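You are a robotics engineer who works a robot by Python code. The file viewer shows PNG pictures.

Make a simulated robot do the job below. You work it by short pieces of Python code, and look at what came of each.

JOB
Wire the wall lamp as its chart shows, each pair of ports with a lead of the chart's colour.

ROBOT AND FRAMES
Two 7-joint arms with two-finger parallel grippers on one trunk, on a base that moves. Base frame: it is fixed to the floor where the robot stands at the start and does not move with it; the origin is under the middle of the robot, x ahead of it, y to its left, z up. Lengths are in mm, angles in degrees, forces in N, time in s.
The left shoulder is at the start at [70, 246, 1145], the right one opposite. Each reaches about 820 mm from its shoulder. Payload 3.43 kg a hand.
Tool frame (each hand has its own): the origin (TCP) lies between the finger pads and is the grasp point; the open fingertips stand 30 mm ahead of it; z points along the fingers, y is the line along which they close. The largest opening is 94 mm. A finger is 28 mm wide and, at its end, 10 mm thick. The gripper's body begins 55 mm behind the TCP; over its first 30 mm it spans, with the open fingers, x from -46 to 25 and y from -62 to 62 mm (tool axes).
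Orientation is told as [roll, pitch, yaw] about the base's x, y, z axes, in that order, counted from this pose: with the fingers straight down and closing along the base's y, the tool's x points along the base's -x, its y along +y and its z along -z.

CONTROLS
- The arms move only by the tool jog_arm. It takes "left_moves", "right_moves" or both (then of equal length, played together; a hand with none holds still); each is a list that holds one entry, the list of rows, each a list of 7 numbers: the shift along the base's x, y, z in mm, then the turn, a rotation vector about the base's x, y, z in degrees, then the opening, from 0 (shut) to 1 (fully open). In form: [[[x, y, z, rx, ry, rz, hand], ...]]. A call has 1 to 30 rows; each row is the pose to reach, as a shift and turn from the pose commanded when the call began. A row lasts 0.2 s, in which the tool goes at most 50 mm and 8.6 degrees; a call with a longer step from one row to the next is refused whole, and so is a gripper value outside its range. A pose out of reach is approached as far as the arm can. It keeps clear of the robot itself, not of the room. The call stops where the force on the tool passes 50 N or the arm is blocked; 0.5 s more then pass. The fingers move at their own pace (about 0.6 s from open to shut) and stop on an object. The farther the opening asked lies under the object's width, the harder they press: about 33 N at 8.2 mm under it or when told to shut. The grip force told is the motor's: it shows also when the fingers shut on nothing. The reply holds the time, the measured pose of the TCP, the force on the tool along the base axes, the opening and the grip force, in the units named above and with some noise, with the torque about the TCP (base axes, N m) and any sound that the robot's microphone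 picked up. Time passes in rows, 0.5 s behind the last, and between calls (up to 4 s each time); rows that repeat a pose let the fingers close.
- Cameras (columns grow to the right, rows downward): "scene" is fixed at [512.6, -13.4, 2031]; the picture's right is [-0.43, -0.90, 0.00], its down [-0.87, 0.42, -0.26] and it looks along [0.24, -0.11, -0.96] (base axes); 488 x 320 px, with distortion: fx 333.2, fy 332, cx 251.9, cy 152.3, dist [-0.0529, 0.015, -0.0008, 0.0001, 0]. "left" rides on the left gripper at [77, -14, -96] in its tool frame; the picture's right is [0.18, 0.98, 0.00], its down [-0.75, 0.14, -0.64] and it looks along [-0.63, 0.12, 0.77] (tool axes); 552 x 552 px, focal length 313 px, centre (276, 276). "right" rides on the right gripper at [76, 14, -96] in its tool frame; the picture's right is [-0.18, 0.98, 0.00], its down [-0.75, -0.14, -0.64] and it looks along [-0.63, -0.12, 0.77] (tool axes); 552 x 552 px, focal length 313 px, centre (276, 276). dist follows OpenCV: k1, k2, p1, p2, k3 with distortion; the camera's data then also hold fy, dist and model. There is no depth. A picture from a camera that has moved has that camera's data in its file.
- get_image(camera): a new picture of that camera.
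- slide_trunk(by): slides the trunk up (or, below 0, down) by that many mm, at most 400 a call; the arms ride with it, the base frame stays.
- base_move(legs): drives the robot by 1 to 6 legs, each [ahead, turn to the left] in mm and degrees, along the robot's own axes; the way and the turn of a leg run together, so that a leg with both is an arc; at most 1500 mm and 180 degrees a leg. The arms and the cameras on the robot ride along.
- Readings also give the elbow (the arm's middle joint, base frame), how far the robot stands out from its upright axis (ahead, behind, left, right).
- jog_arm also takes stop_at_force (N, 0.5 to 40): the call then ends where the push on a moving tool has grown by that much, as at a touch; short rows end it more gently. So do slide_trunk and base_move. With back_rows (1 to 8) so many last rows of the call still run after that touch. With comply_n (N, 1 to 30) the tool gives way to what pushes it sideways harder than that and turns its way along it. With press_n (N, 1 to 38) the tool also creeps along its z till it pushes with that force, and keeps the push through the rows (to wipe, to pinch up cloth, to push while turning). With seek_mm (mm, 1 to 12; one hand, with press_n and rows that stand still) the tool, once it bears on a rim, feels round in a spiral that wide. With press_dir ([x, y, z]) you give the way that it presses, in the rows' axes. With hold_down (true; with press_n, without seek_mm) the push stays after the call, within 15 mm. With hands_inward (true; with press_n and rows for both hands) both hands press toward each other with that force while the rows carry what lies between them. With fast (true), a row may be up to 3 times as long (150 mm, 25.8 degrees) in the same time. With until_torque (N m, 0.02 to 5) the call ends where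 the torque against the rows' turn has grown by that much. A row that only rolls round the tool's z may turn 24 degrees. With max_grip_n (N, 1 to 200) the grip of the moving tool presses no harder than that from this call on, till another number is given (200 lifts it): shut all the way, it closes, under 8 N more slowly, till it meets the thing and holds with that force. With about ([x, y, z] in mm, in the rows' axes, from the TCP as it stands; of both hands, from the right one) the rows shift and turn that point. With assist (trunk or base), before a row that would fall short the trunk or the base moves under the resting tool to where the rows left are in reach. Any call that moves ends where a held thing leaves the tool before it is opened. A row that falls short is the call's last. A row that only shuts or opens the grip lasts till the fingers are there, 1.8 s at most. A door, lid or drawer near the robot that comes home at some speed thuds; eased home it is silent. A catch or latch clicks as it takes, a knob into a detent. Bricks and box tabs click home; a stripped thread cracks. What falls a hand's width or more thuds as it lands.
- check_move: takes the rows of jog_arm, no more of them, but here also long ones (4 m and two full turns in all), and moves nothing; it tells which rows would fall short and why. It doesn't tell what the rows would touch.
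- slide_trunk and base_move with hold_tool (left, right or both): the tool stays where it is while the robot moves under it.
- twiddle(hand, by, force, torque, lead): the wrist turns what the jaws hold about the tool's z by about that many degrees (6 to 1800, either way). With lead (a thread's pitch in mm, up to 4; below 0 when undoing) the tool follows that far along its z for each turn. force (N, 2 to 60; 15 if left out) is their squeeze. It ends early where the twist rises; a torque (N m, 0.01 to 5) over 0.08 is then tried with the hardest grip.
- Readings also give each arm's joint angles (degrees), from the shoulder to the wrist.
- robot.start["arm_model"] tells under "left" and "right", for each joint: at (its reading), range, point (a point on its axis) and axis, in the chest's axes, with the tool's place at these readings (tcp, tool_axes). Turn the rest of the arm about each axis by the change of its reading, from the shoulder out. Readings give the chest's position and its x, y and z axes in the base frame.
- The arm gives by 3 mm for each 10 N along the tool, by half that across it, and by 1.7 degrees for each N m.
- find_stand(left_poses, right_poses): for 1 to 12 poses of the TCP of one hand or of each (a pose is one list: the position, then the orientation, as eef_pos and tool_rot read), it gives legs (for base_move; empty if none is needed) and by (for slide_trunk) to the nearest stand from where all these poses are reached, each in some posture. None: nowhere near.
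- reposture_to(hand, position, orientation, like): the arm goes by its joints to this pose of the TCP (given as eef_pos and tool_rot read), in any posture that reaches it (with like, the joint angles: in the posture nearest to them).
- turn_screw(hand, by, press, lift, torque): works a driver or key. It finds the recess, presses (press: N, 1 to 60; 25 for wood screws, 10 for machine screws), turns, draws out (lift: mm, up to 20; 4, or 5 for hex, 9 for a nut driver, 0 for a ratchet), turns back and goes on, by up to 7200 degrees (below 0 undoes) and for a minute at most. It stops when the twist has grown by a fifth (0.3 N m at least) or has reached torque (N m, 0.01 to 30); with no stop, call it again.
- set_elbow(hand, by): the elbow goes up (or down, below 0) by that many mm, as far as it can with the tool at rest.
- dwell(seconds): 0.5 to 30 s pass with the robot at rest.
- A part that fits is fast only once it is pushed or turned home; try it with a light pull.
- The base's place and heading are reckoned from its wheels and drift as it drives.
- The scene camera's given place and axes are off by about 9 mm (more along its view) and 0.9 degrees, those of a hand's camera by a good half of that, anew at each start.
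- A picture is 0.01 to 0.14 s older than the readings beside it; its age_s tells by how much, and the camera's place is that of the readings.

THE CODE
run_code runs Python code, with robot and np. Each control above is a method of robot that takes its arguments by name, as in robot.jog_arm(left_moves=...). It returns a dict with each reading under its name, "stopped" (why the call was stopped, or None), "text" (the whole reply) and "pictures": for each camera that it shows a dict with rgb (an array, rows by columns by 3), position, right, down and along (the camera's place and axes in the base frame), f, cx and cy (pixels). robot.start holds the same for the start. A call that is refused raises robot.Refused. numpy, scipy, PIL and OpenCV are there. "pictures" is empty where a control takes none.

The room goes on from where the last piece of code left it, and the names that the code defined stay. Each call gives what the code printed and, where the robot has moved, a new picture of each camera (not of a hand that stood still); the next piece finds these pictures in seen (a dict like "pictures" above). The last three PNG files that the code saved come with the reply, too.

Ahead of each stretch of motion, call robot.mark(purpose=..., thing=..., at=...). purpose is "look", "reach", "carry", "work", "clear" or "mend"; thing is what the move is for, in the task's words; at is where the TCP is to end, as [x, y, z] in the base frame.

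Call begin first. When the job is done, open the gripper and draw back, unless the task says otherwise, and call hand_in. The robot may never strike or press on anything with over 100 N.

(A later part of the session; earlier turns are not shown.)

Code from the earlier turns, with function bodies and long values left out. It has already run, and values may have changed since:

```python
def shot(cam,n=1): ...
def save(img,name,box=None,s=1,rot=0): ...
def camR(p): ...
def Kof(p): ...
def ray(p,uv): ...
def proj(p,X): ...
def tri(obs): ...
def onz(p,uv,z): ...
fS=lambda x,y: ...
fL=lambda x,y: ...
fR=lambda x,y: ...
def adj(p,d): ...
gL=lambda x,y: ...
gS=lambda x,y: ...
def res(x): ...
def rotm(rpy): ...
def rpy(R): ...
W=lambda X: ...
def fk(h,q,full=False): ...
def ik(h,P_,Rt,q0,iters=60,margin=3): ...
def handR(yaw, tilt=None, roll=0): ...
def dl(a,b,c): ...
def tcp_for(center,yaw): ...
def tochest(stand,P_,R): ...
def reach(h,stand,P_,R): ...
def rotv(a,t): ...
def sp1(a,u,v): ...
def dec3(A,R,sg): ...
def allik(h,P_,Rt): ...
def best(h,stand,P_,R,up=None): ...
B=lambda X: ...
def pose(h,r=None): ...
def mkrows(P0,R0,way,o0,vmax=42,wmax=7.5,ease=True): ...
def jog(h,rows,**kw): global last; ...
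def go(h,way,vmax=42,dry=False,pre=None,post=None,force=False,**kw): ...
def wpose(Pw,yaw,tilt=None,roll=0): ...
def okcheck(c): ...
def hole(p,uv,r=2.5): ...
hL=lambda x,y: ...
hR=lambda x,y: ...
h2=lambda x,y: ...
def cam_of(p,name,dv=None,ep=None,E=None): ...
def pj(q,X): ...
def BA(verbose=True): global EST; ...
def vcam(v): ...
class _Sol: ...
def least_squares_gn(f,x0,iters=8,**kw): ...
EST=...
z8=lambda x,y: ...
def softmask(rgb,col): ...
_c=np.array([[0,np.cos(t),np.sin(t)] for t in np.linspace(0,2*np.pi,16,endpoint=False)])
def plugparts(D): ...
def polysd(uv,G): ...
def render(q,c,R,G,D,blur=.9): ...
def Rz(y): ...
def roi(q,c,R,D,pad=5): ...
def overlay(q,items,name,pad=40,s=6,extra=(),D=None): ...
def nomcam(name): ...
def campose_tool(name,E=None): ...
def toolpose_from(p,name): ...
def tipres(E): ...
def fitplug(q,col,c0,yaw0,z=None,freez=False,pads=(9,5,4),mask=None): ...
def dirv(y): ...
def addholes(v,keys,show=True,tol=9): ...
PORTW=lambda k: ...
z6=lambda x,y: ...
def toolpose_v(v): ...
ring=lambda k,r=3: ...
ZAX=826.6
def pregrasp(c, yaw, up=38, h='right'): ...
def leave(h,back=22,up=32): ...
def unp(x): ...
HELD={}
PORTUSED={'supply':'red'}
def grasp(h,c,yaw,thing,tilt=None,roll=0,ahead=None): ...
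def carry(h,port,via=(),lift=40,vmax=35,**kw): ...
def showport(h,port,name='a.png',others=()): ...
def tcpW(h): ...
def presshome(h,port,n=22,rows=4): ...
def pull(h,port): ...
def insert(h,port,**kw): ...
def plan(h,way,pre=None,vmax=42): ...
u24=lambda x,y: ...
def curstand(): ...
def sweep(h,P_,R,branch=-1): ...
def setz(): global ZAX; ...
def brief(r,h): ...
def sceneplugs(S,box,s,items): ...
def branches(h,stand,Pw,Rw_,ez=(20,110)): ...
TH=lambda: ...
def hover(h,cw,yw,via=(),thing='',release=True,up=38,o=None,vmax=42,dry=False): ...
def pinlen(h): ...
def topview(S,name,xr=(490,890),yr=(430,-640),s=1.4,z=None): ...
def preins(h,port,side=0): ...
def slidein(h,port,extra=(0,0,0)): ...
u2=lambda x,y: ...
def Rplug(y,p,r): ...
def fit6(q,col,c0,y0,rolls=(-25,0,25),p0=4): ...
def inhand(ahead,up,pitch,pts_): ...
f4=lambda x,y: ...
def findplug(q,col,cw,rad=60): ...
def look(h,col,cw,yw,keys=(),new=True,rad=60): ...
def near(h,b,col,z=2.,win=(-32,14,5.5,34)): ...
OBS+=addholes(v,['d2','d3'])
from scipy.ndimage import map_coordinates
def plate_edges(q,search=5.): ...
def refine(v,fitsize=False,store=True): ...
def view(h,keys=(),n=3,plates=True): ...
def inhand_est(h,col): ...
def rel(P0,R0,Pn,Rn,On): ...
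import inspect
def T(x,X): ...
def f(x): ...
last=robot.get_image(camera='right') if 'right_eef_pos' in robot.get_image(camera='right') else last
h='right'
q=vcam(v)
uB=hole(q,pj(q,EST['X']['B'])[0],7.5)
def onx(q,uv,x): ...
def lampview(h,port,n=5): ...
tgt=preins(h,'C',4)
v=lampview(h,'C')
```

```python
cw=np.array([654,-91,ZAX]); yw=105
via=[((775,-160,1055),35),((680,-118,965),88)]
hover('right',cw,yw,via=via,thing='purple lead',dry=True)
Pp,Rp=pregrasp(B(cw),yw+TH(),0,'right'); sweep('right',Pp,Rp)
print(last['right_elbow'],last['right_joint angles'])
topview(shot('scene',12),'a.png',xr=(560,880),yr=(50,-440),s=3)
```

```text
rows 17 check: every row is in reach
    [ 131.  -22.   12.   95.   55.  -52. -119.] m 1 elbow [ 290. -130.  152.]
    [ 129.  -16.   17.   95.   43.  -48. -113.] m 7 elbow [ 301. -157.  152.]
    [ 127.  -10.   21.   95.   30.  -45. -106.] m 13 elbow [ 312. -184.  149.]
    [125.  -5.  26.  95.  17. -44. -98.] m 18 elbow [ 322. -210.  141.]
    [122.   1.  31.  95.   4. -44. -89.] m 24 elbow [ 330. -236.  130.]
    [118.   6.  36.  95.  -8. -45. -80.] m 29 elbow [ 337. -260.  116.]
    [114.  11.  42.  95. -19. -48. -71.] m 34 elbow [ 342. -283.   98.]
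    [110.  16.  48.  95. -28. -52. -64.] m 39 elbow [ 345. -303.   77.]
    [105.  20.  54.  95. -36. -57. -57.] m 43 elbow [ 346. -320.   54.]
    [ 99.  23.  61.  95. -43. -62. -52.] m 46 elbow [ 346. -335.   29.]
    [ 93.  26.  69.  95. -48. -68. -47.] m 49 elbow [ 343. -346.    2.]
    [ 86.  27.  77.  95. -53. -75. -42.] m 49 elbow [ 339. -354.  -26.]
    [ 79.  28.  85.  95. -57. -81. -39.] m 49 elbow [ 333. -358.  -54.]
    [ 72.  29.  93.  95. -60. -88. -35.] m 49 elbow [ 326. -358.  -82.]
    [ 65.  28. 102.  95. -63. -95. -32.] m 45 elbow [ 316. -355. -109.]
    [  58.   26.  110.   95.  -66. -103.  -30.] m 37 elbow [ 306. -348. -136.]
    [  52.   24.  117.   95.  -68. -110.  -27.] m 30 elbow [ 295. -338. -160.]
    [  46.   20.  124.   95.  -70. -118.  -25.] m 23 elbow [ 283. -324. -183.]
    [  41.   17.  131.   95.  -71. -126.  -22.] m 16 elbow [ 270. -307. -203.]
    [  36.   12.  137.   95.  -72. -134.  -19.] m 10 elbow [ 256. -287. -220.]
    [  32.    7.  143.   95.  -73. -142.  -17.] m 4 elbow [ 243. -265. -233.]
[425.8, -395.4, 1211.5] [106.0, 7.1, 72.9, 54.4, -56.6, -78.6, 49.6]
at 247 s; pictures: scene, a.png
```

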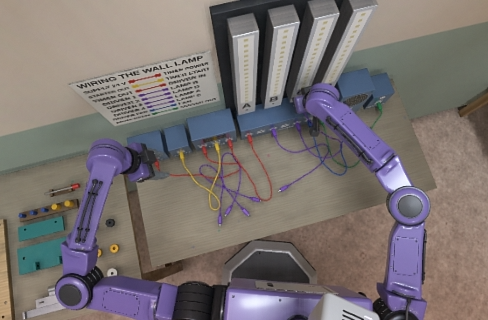

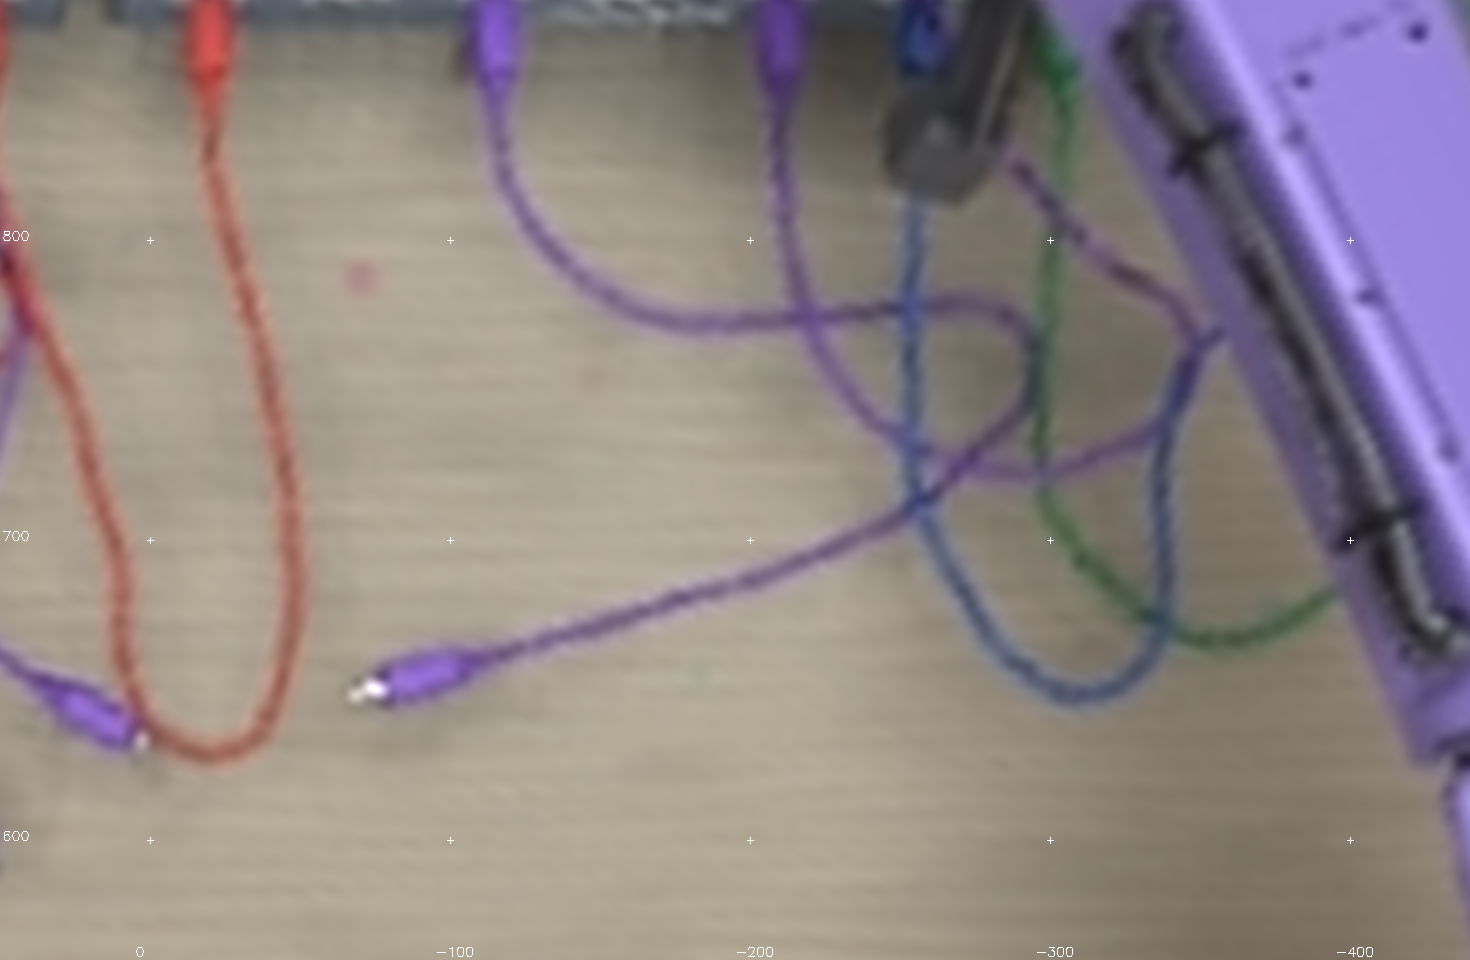

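```python
r=hover('right',cw,yw,via=via,thing='purple lead')
b=look('right','purple',cw,yw)
topview(shot('scene',6),'c.png')
```

```text
rows 17 check: every row is in reach
  t 250.9  | W [ 655.3 -105.9  889.2] F [ 0.6 -0.9 -0.1] open 24.9 grip 0.0 q [ 84.  29.  85.  98. -52. -84. -36.]
  few plate edges 0
  view v43 TCP W [ 655.4 -105.6  887.9] rpy [  0.1 -23.   95. ]
  plug W [655.  -87.3 826.1] yaw 105.2 rms 0.074
at 251 s; pictures: scene, right, a.png, b.png, c.png
```

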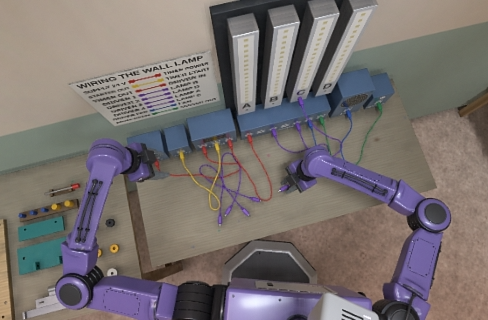

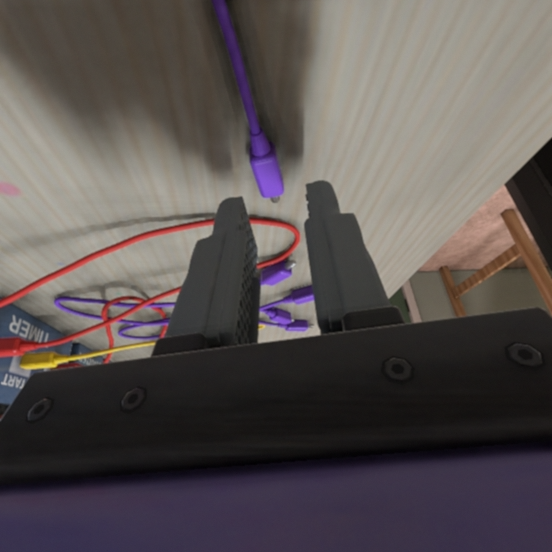

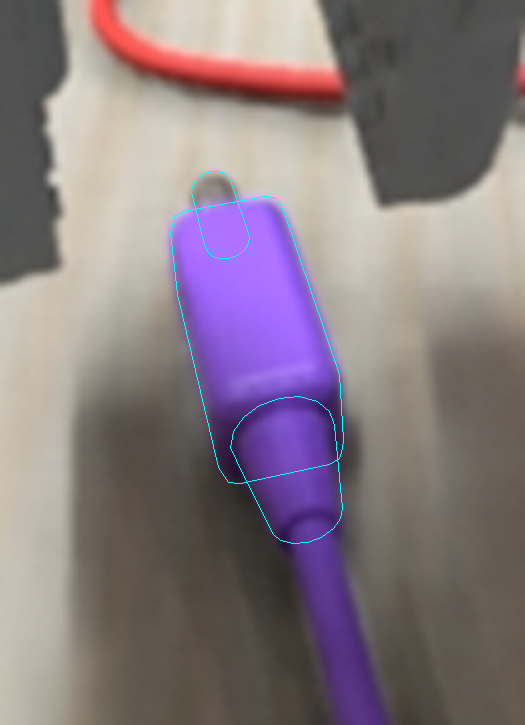

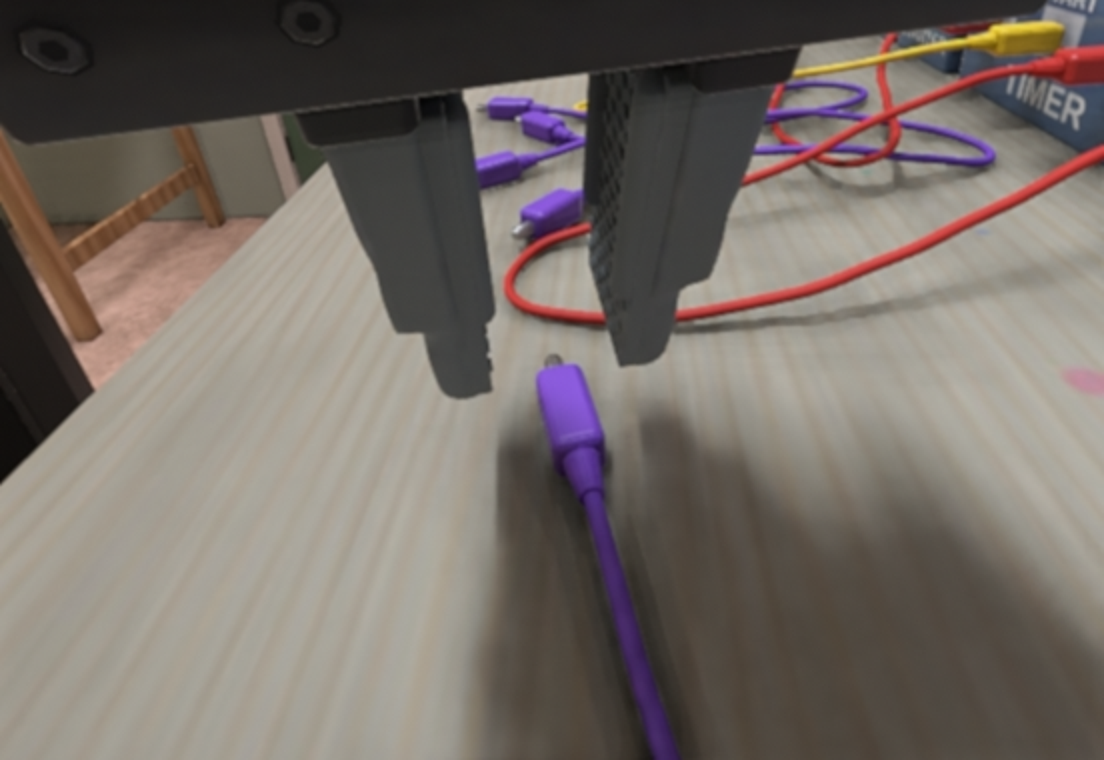

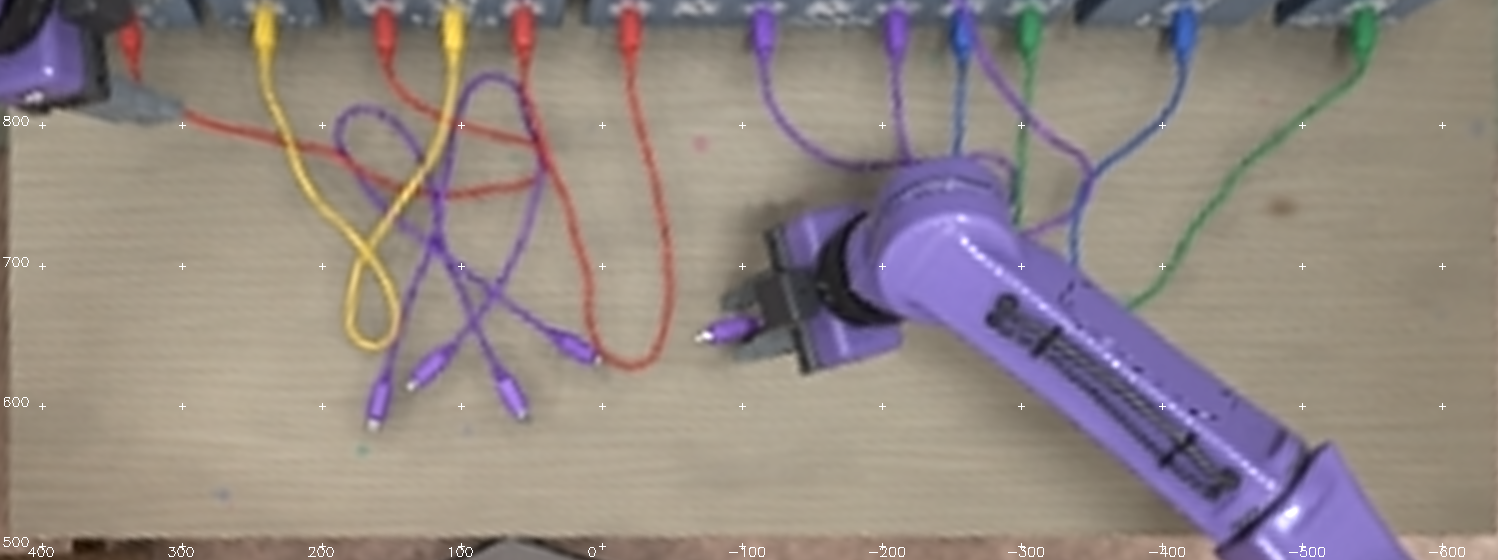

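```python
if grasp('right',b[0],b[1],'purple lead'):
    h='right'; P0,R0=pose(h); print('  grasp reading',W(P0)); tgt=wpose((812,-276,1048),2)
    robot.mark(purpose='carry',thing='purple lead to LAMP D',at=preins(h,'D')[0].tolist())
    r=go(h,[(P0+[0,0,40]+R0[:,2]*[-5,-5,0],R0,0),(*wpose((675,-95,990),78),0),(*wpose((722,-160,1066),42),0),(*tgt,0)],vmax=33)
    v=view(h); q=vcam(v)
    save(q['rgb'],'a.png',(0,0,552,380),2.5,180); S=shot('scene',6); save(S['rgb'],'b.png',(240,70,440,230),6)
    inhand_est(h,'purple')
```

```text
descend [  4.1   2.8 -34.5] [-0.  -0.1  0.2]
  t 252.8  | W [ 661.  -103.5  855.6] F [-0.4 -0.1 -0.3] open 11.9 grip 33.2 q [ 79.  27.  85.  94. -57. -82. -39.]
  held {'up': np.float64(28.032479875679655), 'ahead': 28.8, 'thing': 'purple lead'} z read 855.5
  grasp reading [ 661.  -103.5  855.6]
  rows 17 check: every row is in reach
  t 256.7  | W [ 814.1 -275.7 1048.3] F [-0.5  0.6 -0.3] open 11.9 grip 33.1 q [111.  28.  72.  78. -59. -78.  49.]
  plates: 120 edges, rms px 0.14 TCP W [ 811.8 -275.5 1047.2] change [-2.  -0.6  0.3] 
  view v44 TCP W [ 811.8 -275.5 1047.2] rpy [ -0.1 -22.7  -8. ]
  front edge row 247.6 model 247.8
at 257 s; pictures: scene, right, a.png, b.png
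```

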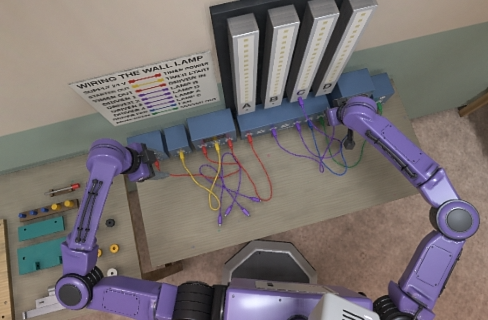

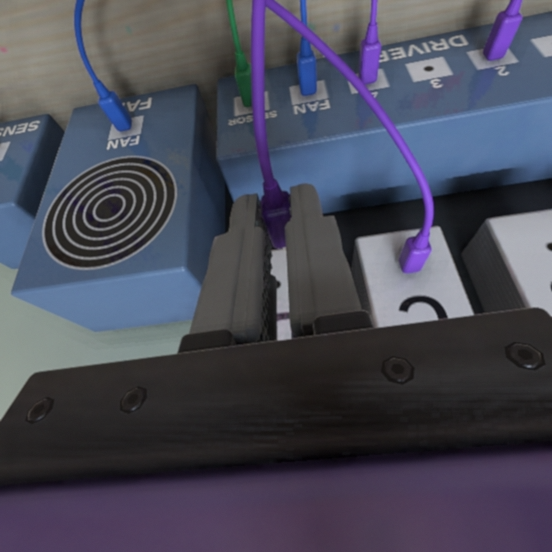

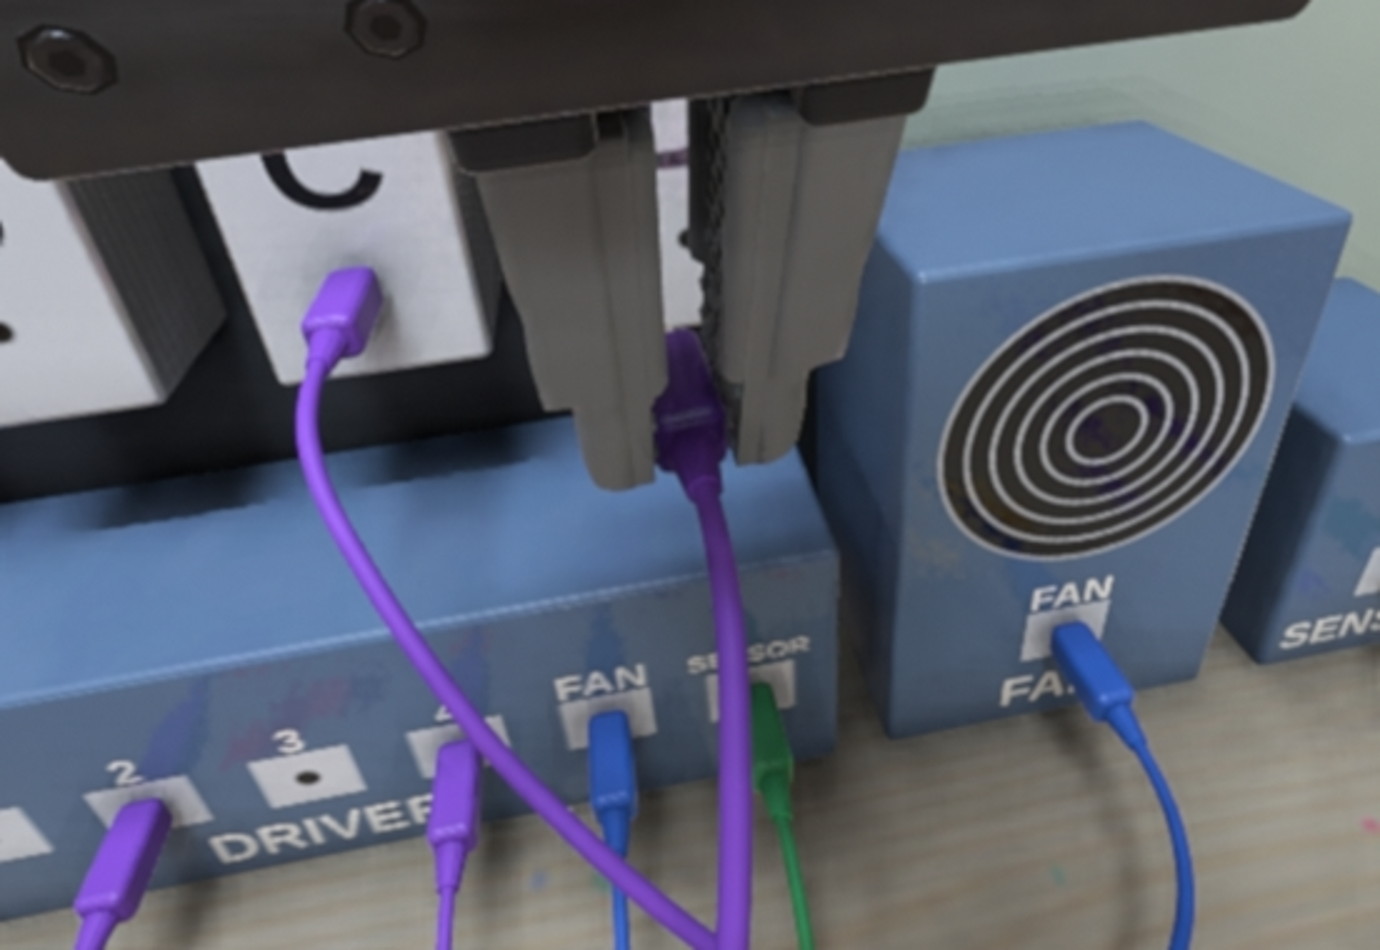

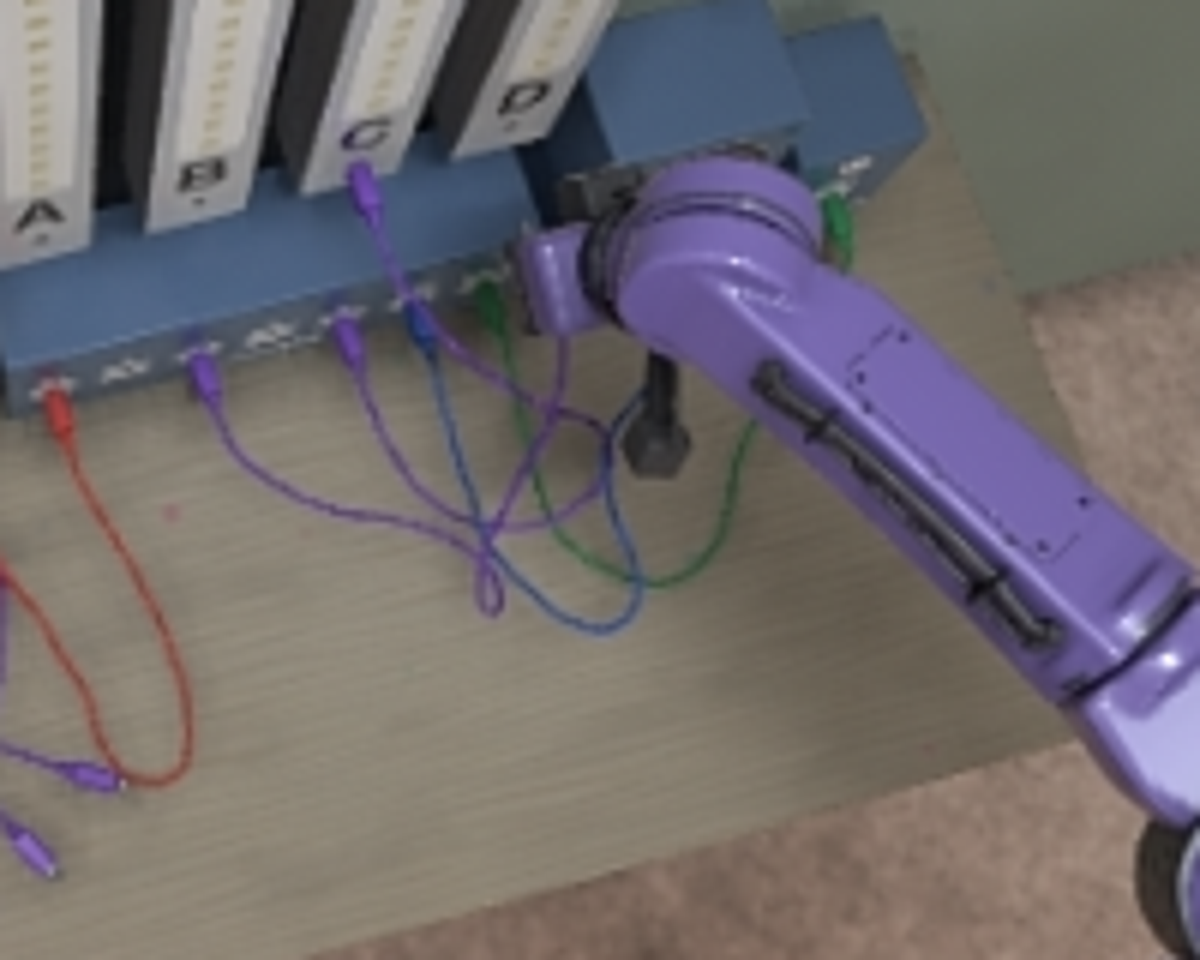

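```python
HELD[h]['ahead']=28.4; HELD[h]['up']=28.3
tgt=preins(h,'D',4); r=go(h,[(*tgt,0)],vmax=25)
v=lampview(h,'D'); showport(h,'D'); inhand_est(h,'purple')
```

```text
rows 3 check: every row is in reach
  t 257.6  | W [ 851.9 -284.1 1036.2] F [ 0.3  0.1 -0.7] open 11.9 grip 32.6 q [107.  21.  73.  64. -58. -78.  45.]
  plates: 77 edges, rms px 0.19 TCP W [ 851.4 -284.1 1035.7] change [-0.7 -0.   0.4] 
  view v45 TCP W [ 851.4 -284.1 1035.7] rpy [ -0.2 -23.1  -9.8]
  port - plug shoulder (W): [29.2 -4.8  2.9]
  front edge row 247.1 model 246.9
at 258 s; pictures: scene, right, a.png
```

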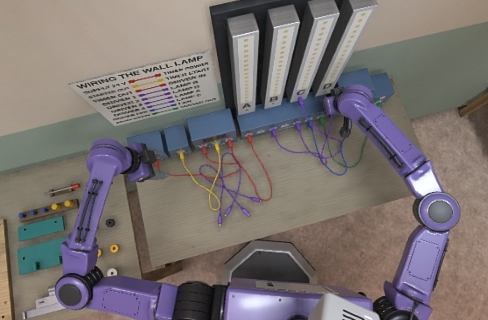

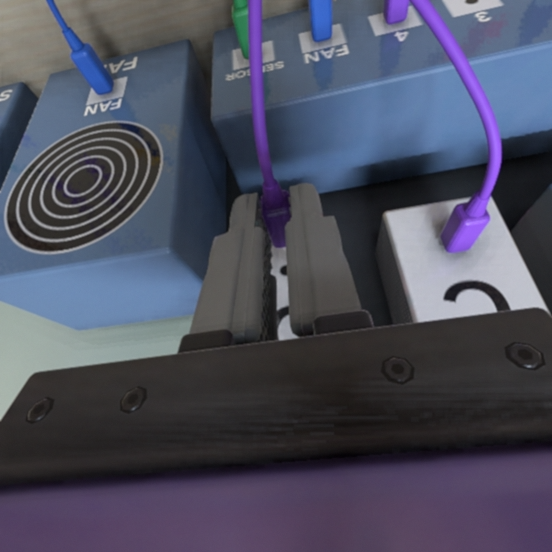

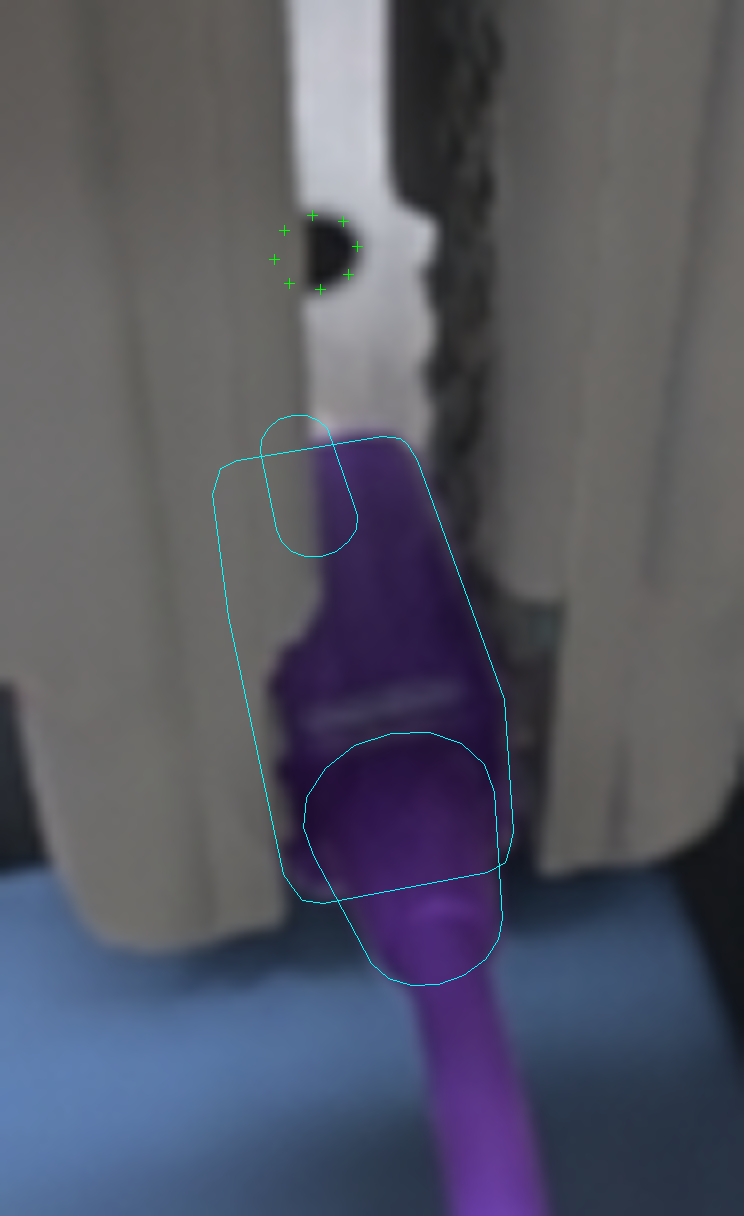

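```python
ok=insert(h,'D')
v=view(h,plates=False); showport(h,'D'); topview(shot('scene',6),'b.png')
```

```text
t 261.0 STOP stopped in row 10 (right hand): the force on the tool changed by as much as was asked; the comm | W [ 875.9 -290.4 1038.3] F [-1.2  0.5 -2. ] open 11.9 grip 32.9 q [105.  15.  74.  52. -55. -80.  40.]
  from home [-3.9 -0.1  0.7]
  t 262.2  | W [ 881.9 -289.6 1038.7] F [-8.7  1.5 -4.7] open 11.9 grip 33.0 q [104.  13.  74.  48. -54. -81.  38.]
   > heard: snap
  from home [ 0.1 -0.2  0.1]
  t 263.6 STOP stopped in row 5 (right hand): the force on the tool changed by as much as was asked; the comma | W [ 881.6 -289.6 1038.4] F [ 0.2  0.1 -3.2] open 11.9 grip 32.5 q [105.  14.  74.  51. -55. -80.  39.]
  after pull: moved [ 0.1  1.  -0.6] F [ 0.2  0.1 -3.2]
HOLDS
  view v46 TCP W [ 880.9 -288.3 1037.5] rpy [  0.3 -22.8 -10.4]
  port - plug shoulder (W): [-0.2 -0.6  1.3]
at 264 s; pictures: scene, right, a.png, b.png
```

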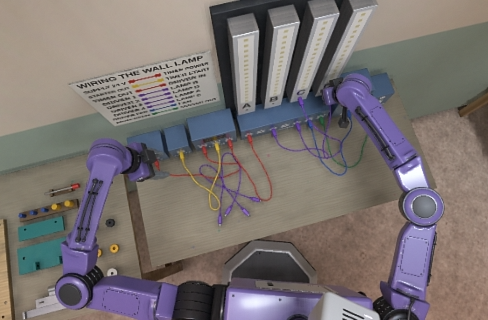

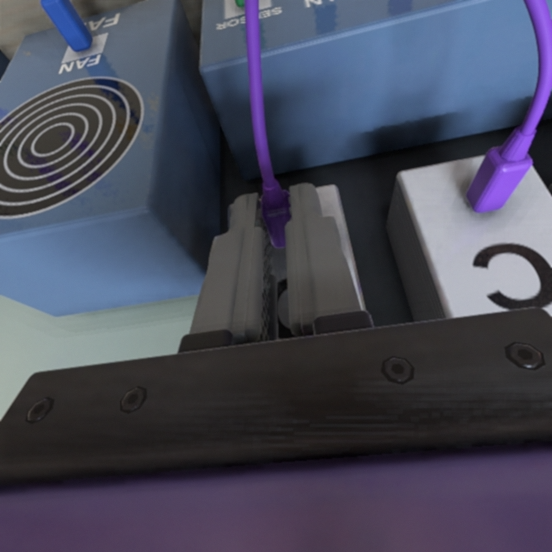

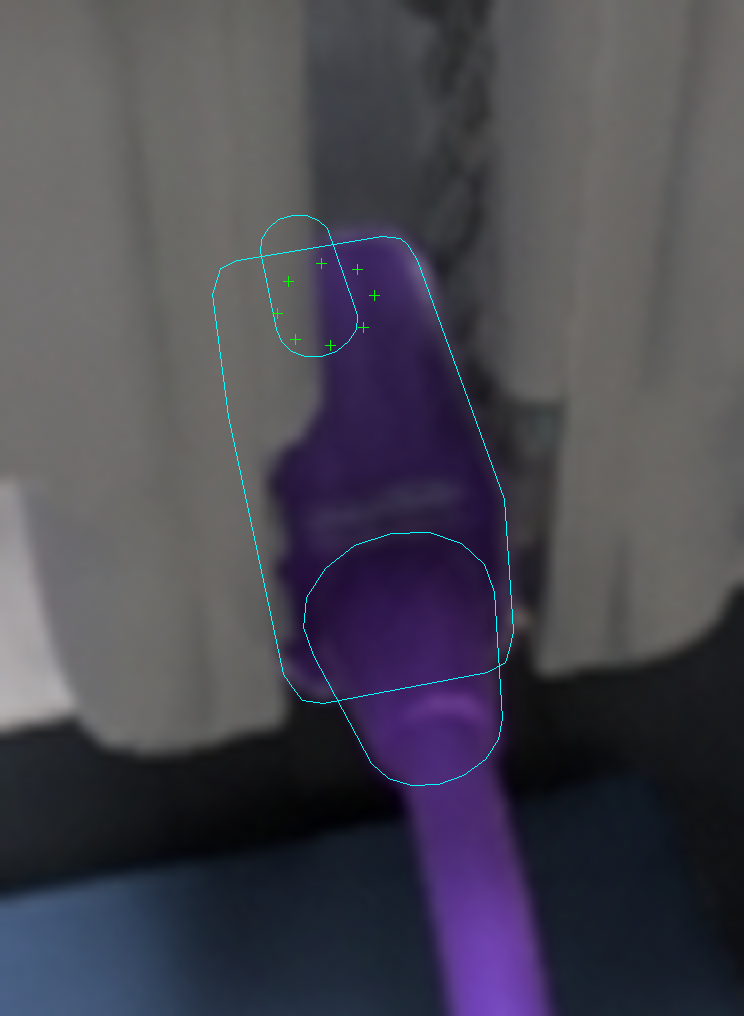

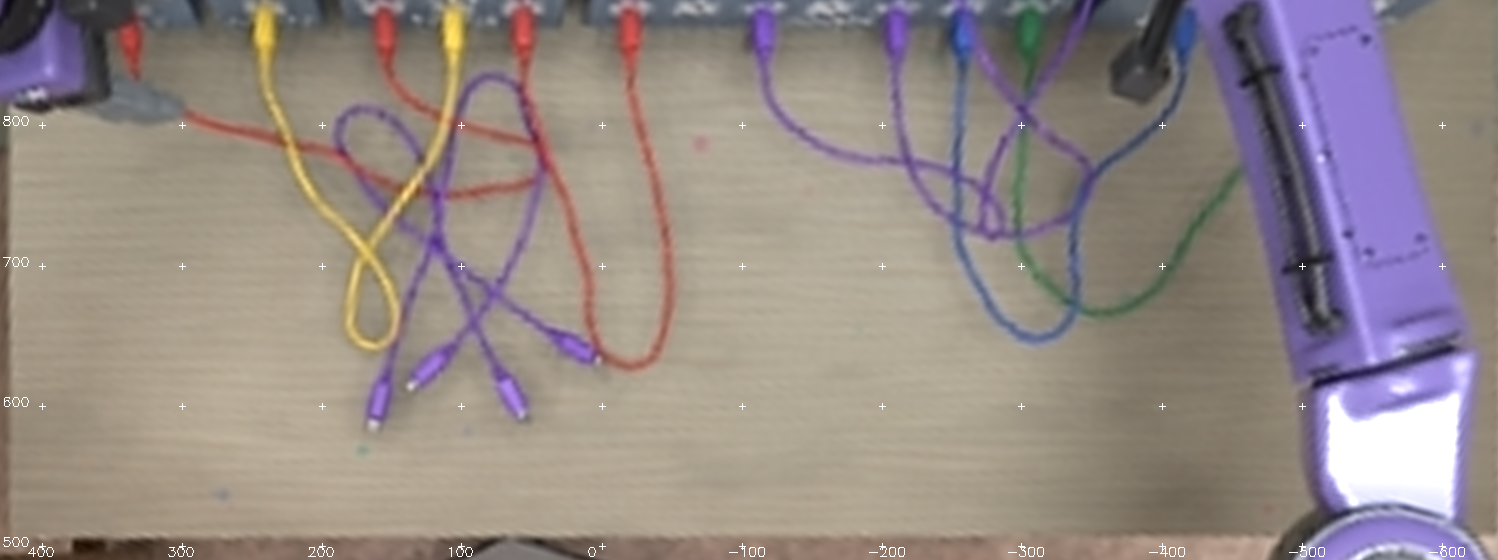

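```python
pl=shot('left',16); 
save(pl['rgb'],'a.png',(55,25,345,200),5.5); save(pl['rgb'],'b.png',(150,70,310,200),10)
topview(shot('scene',16),'c.png',xr=(560,880),yr=(300,-100),s=3.5)
```

```text
at 264 s; pictures: a.png, b.png, c.png
```

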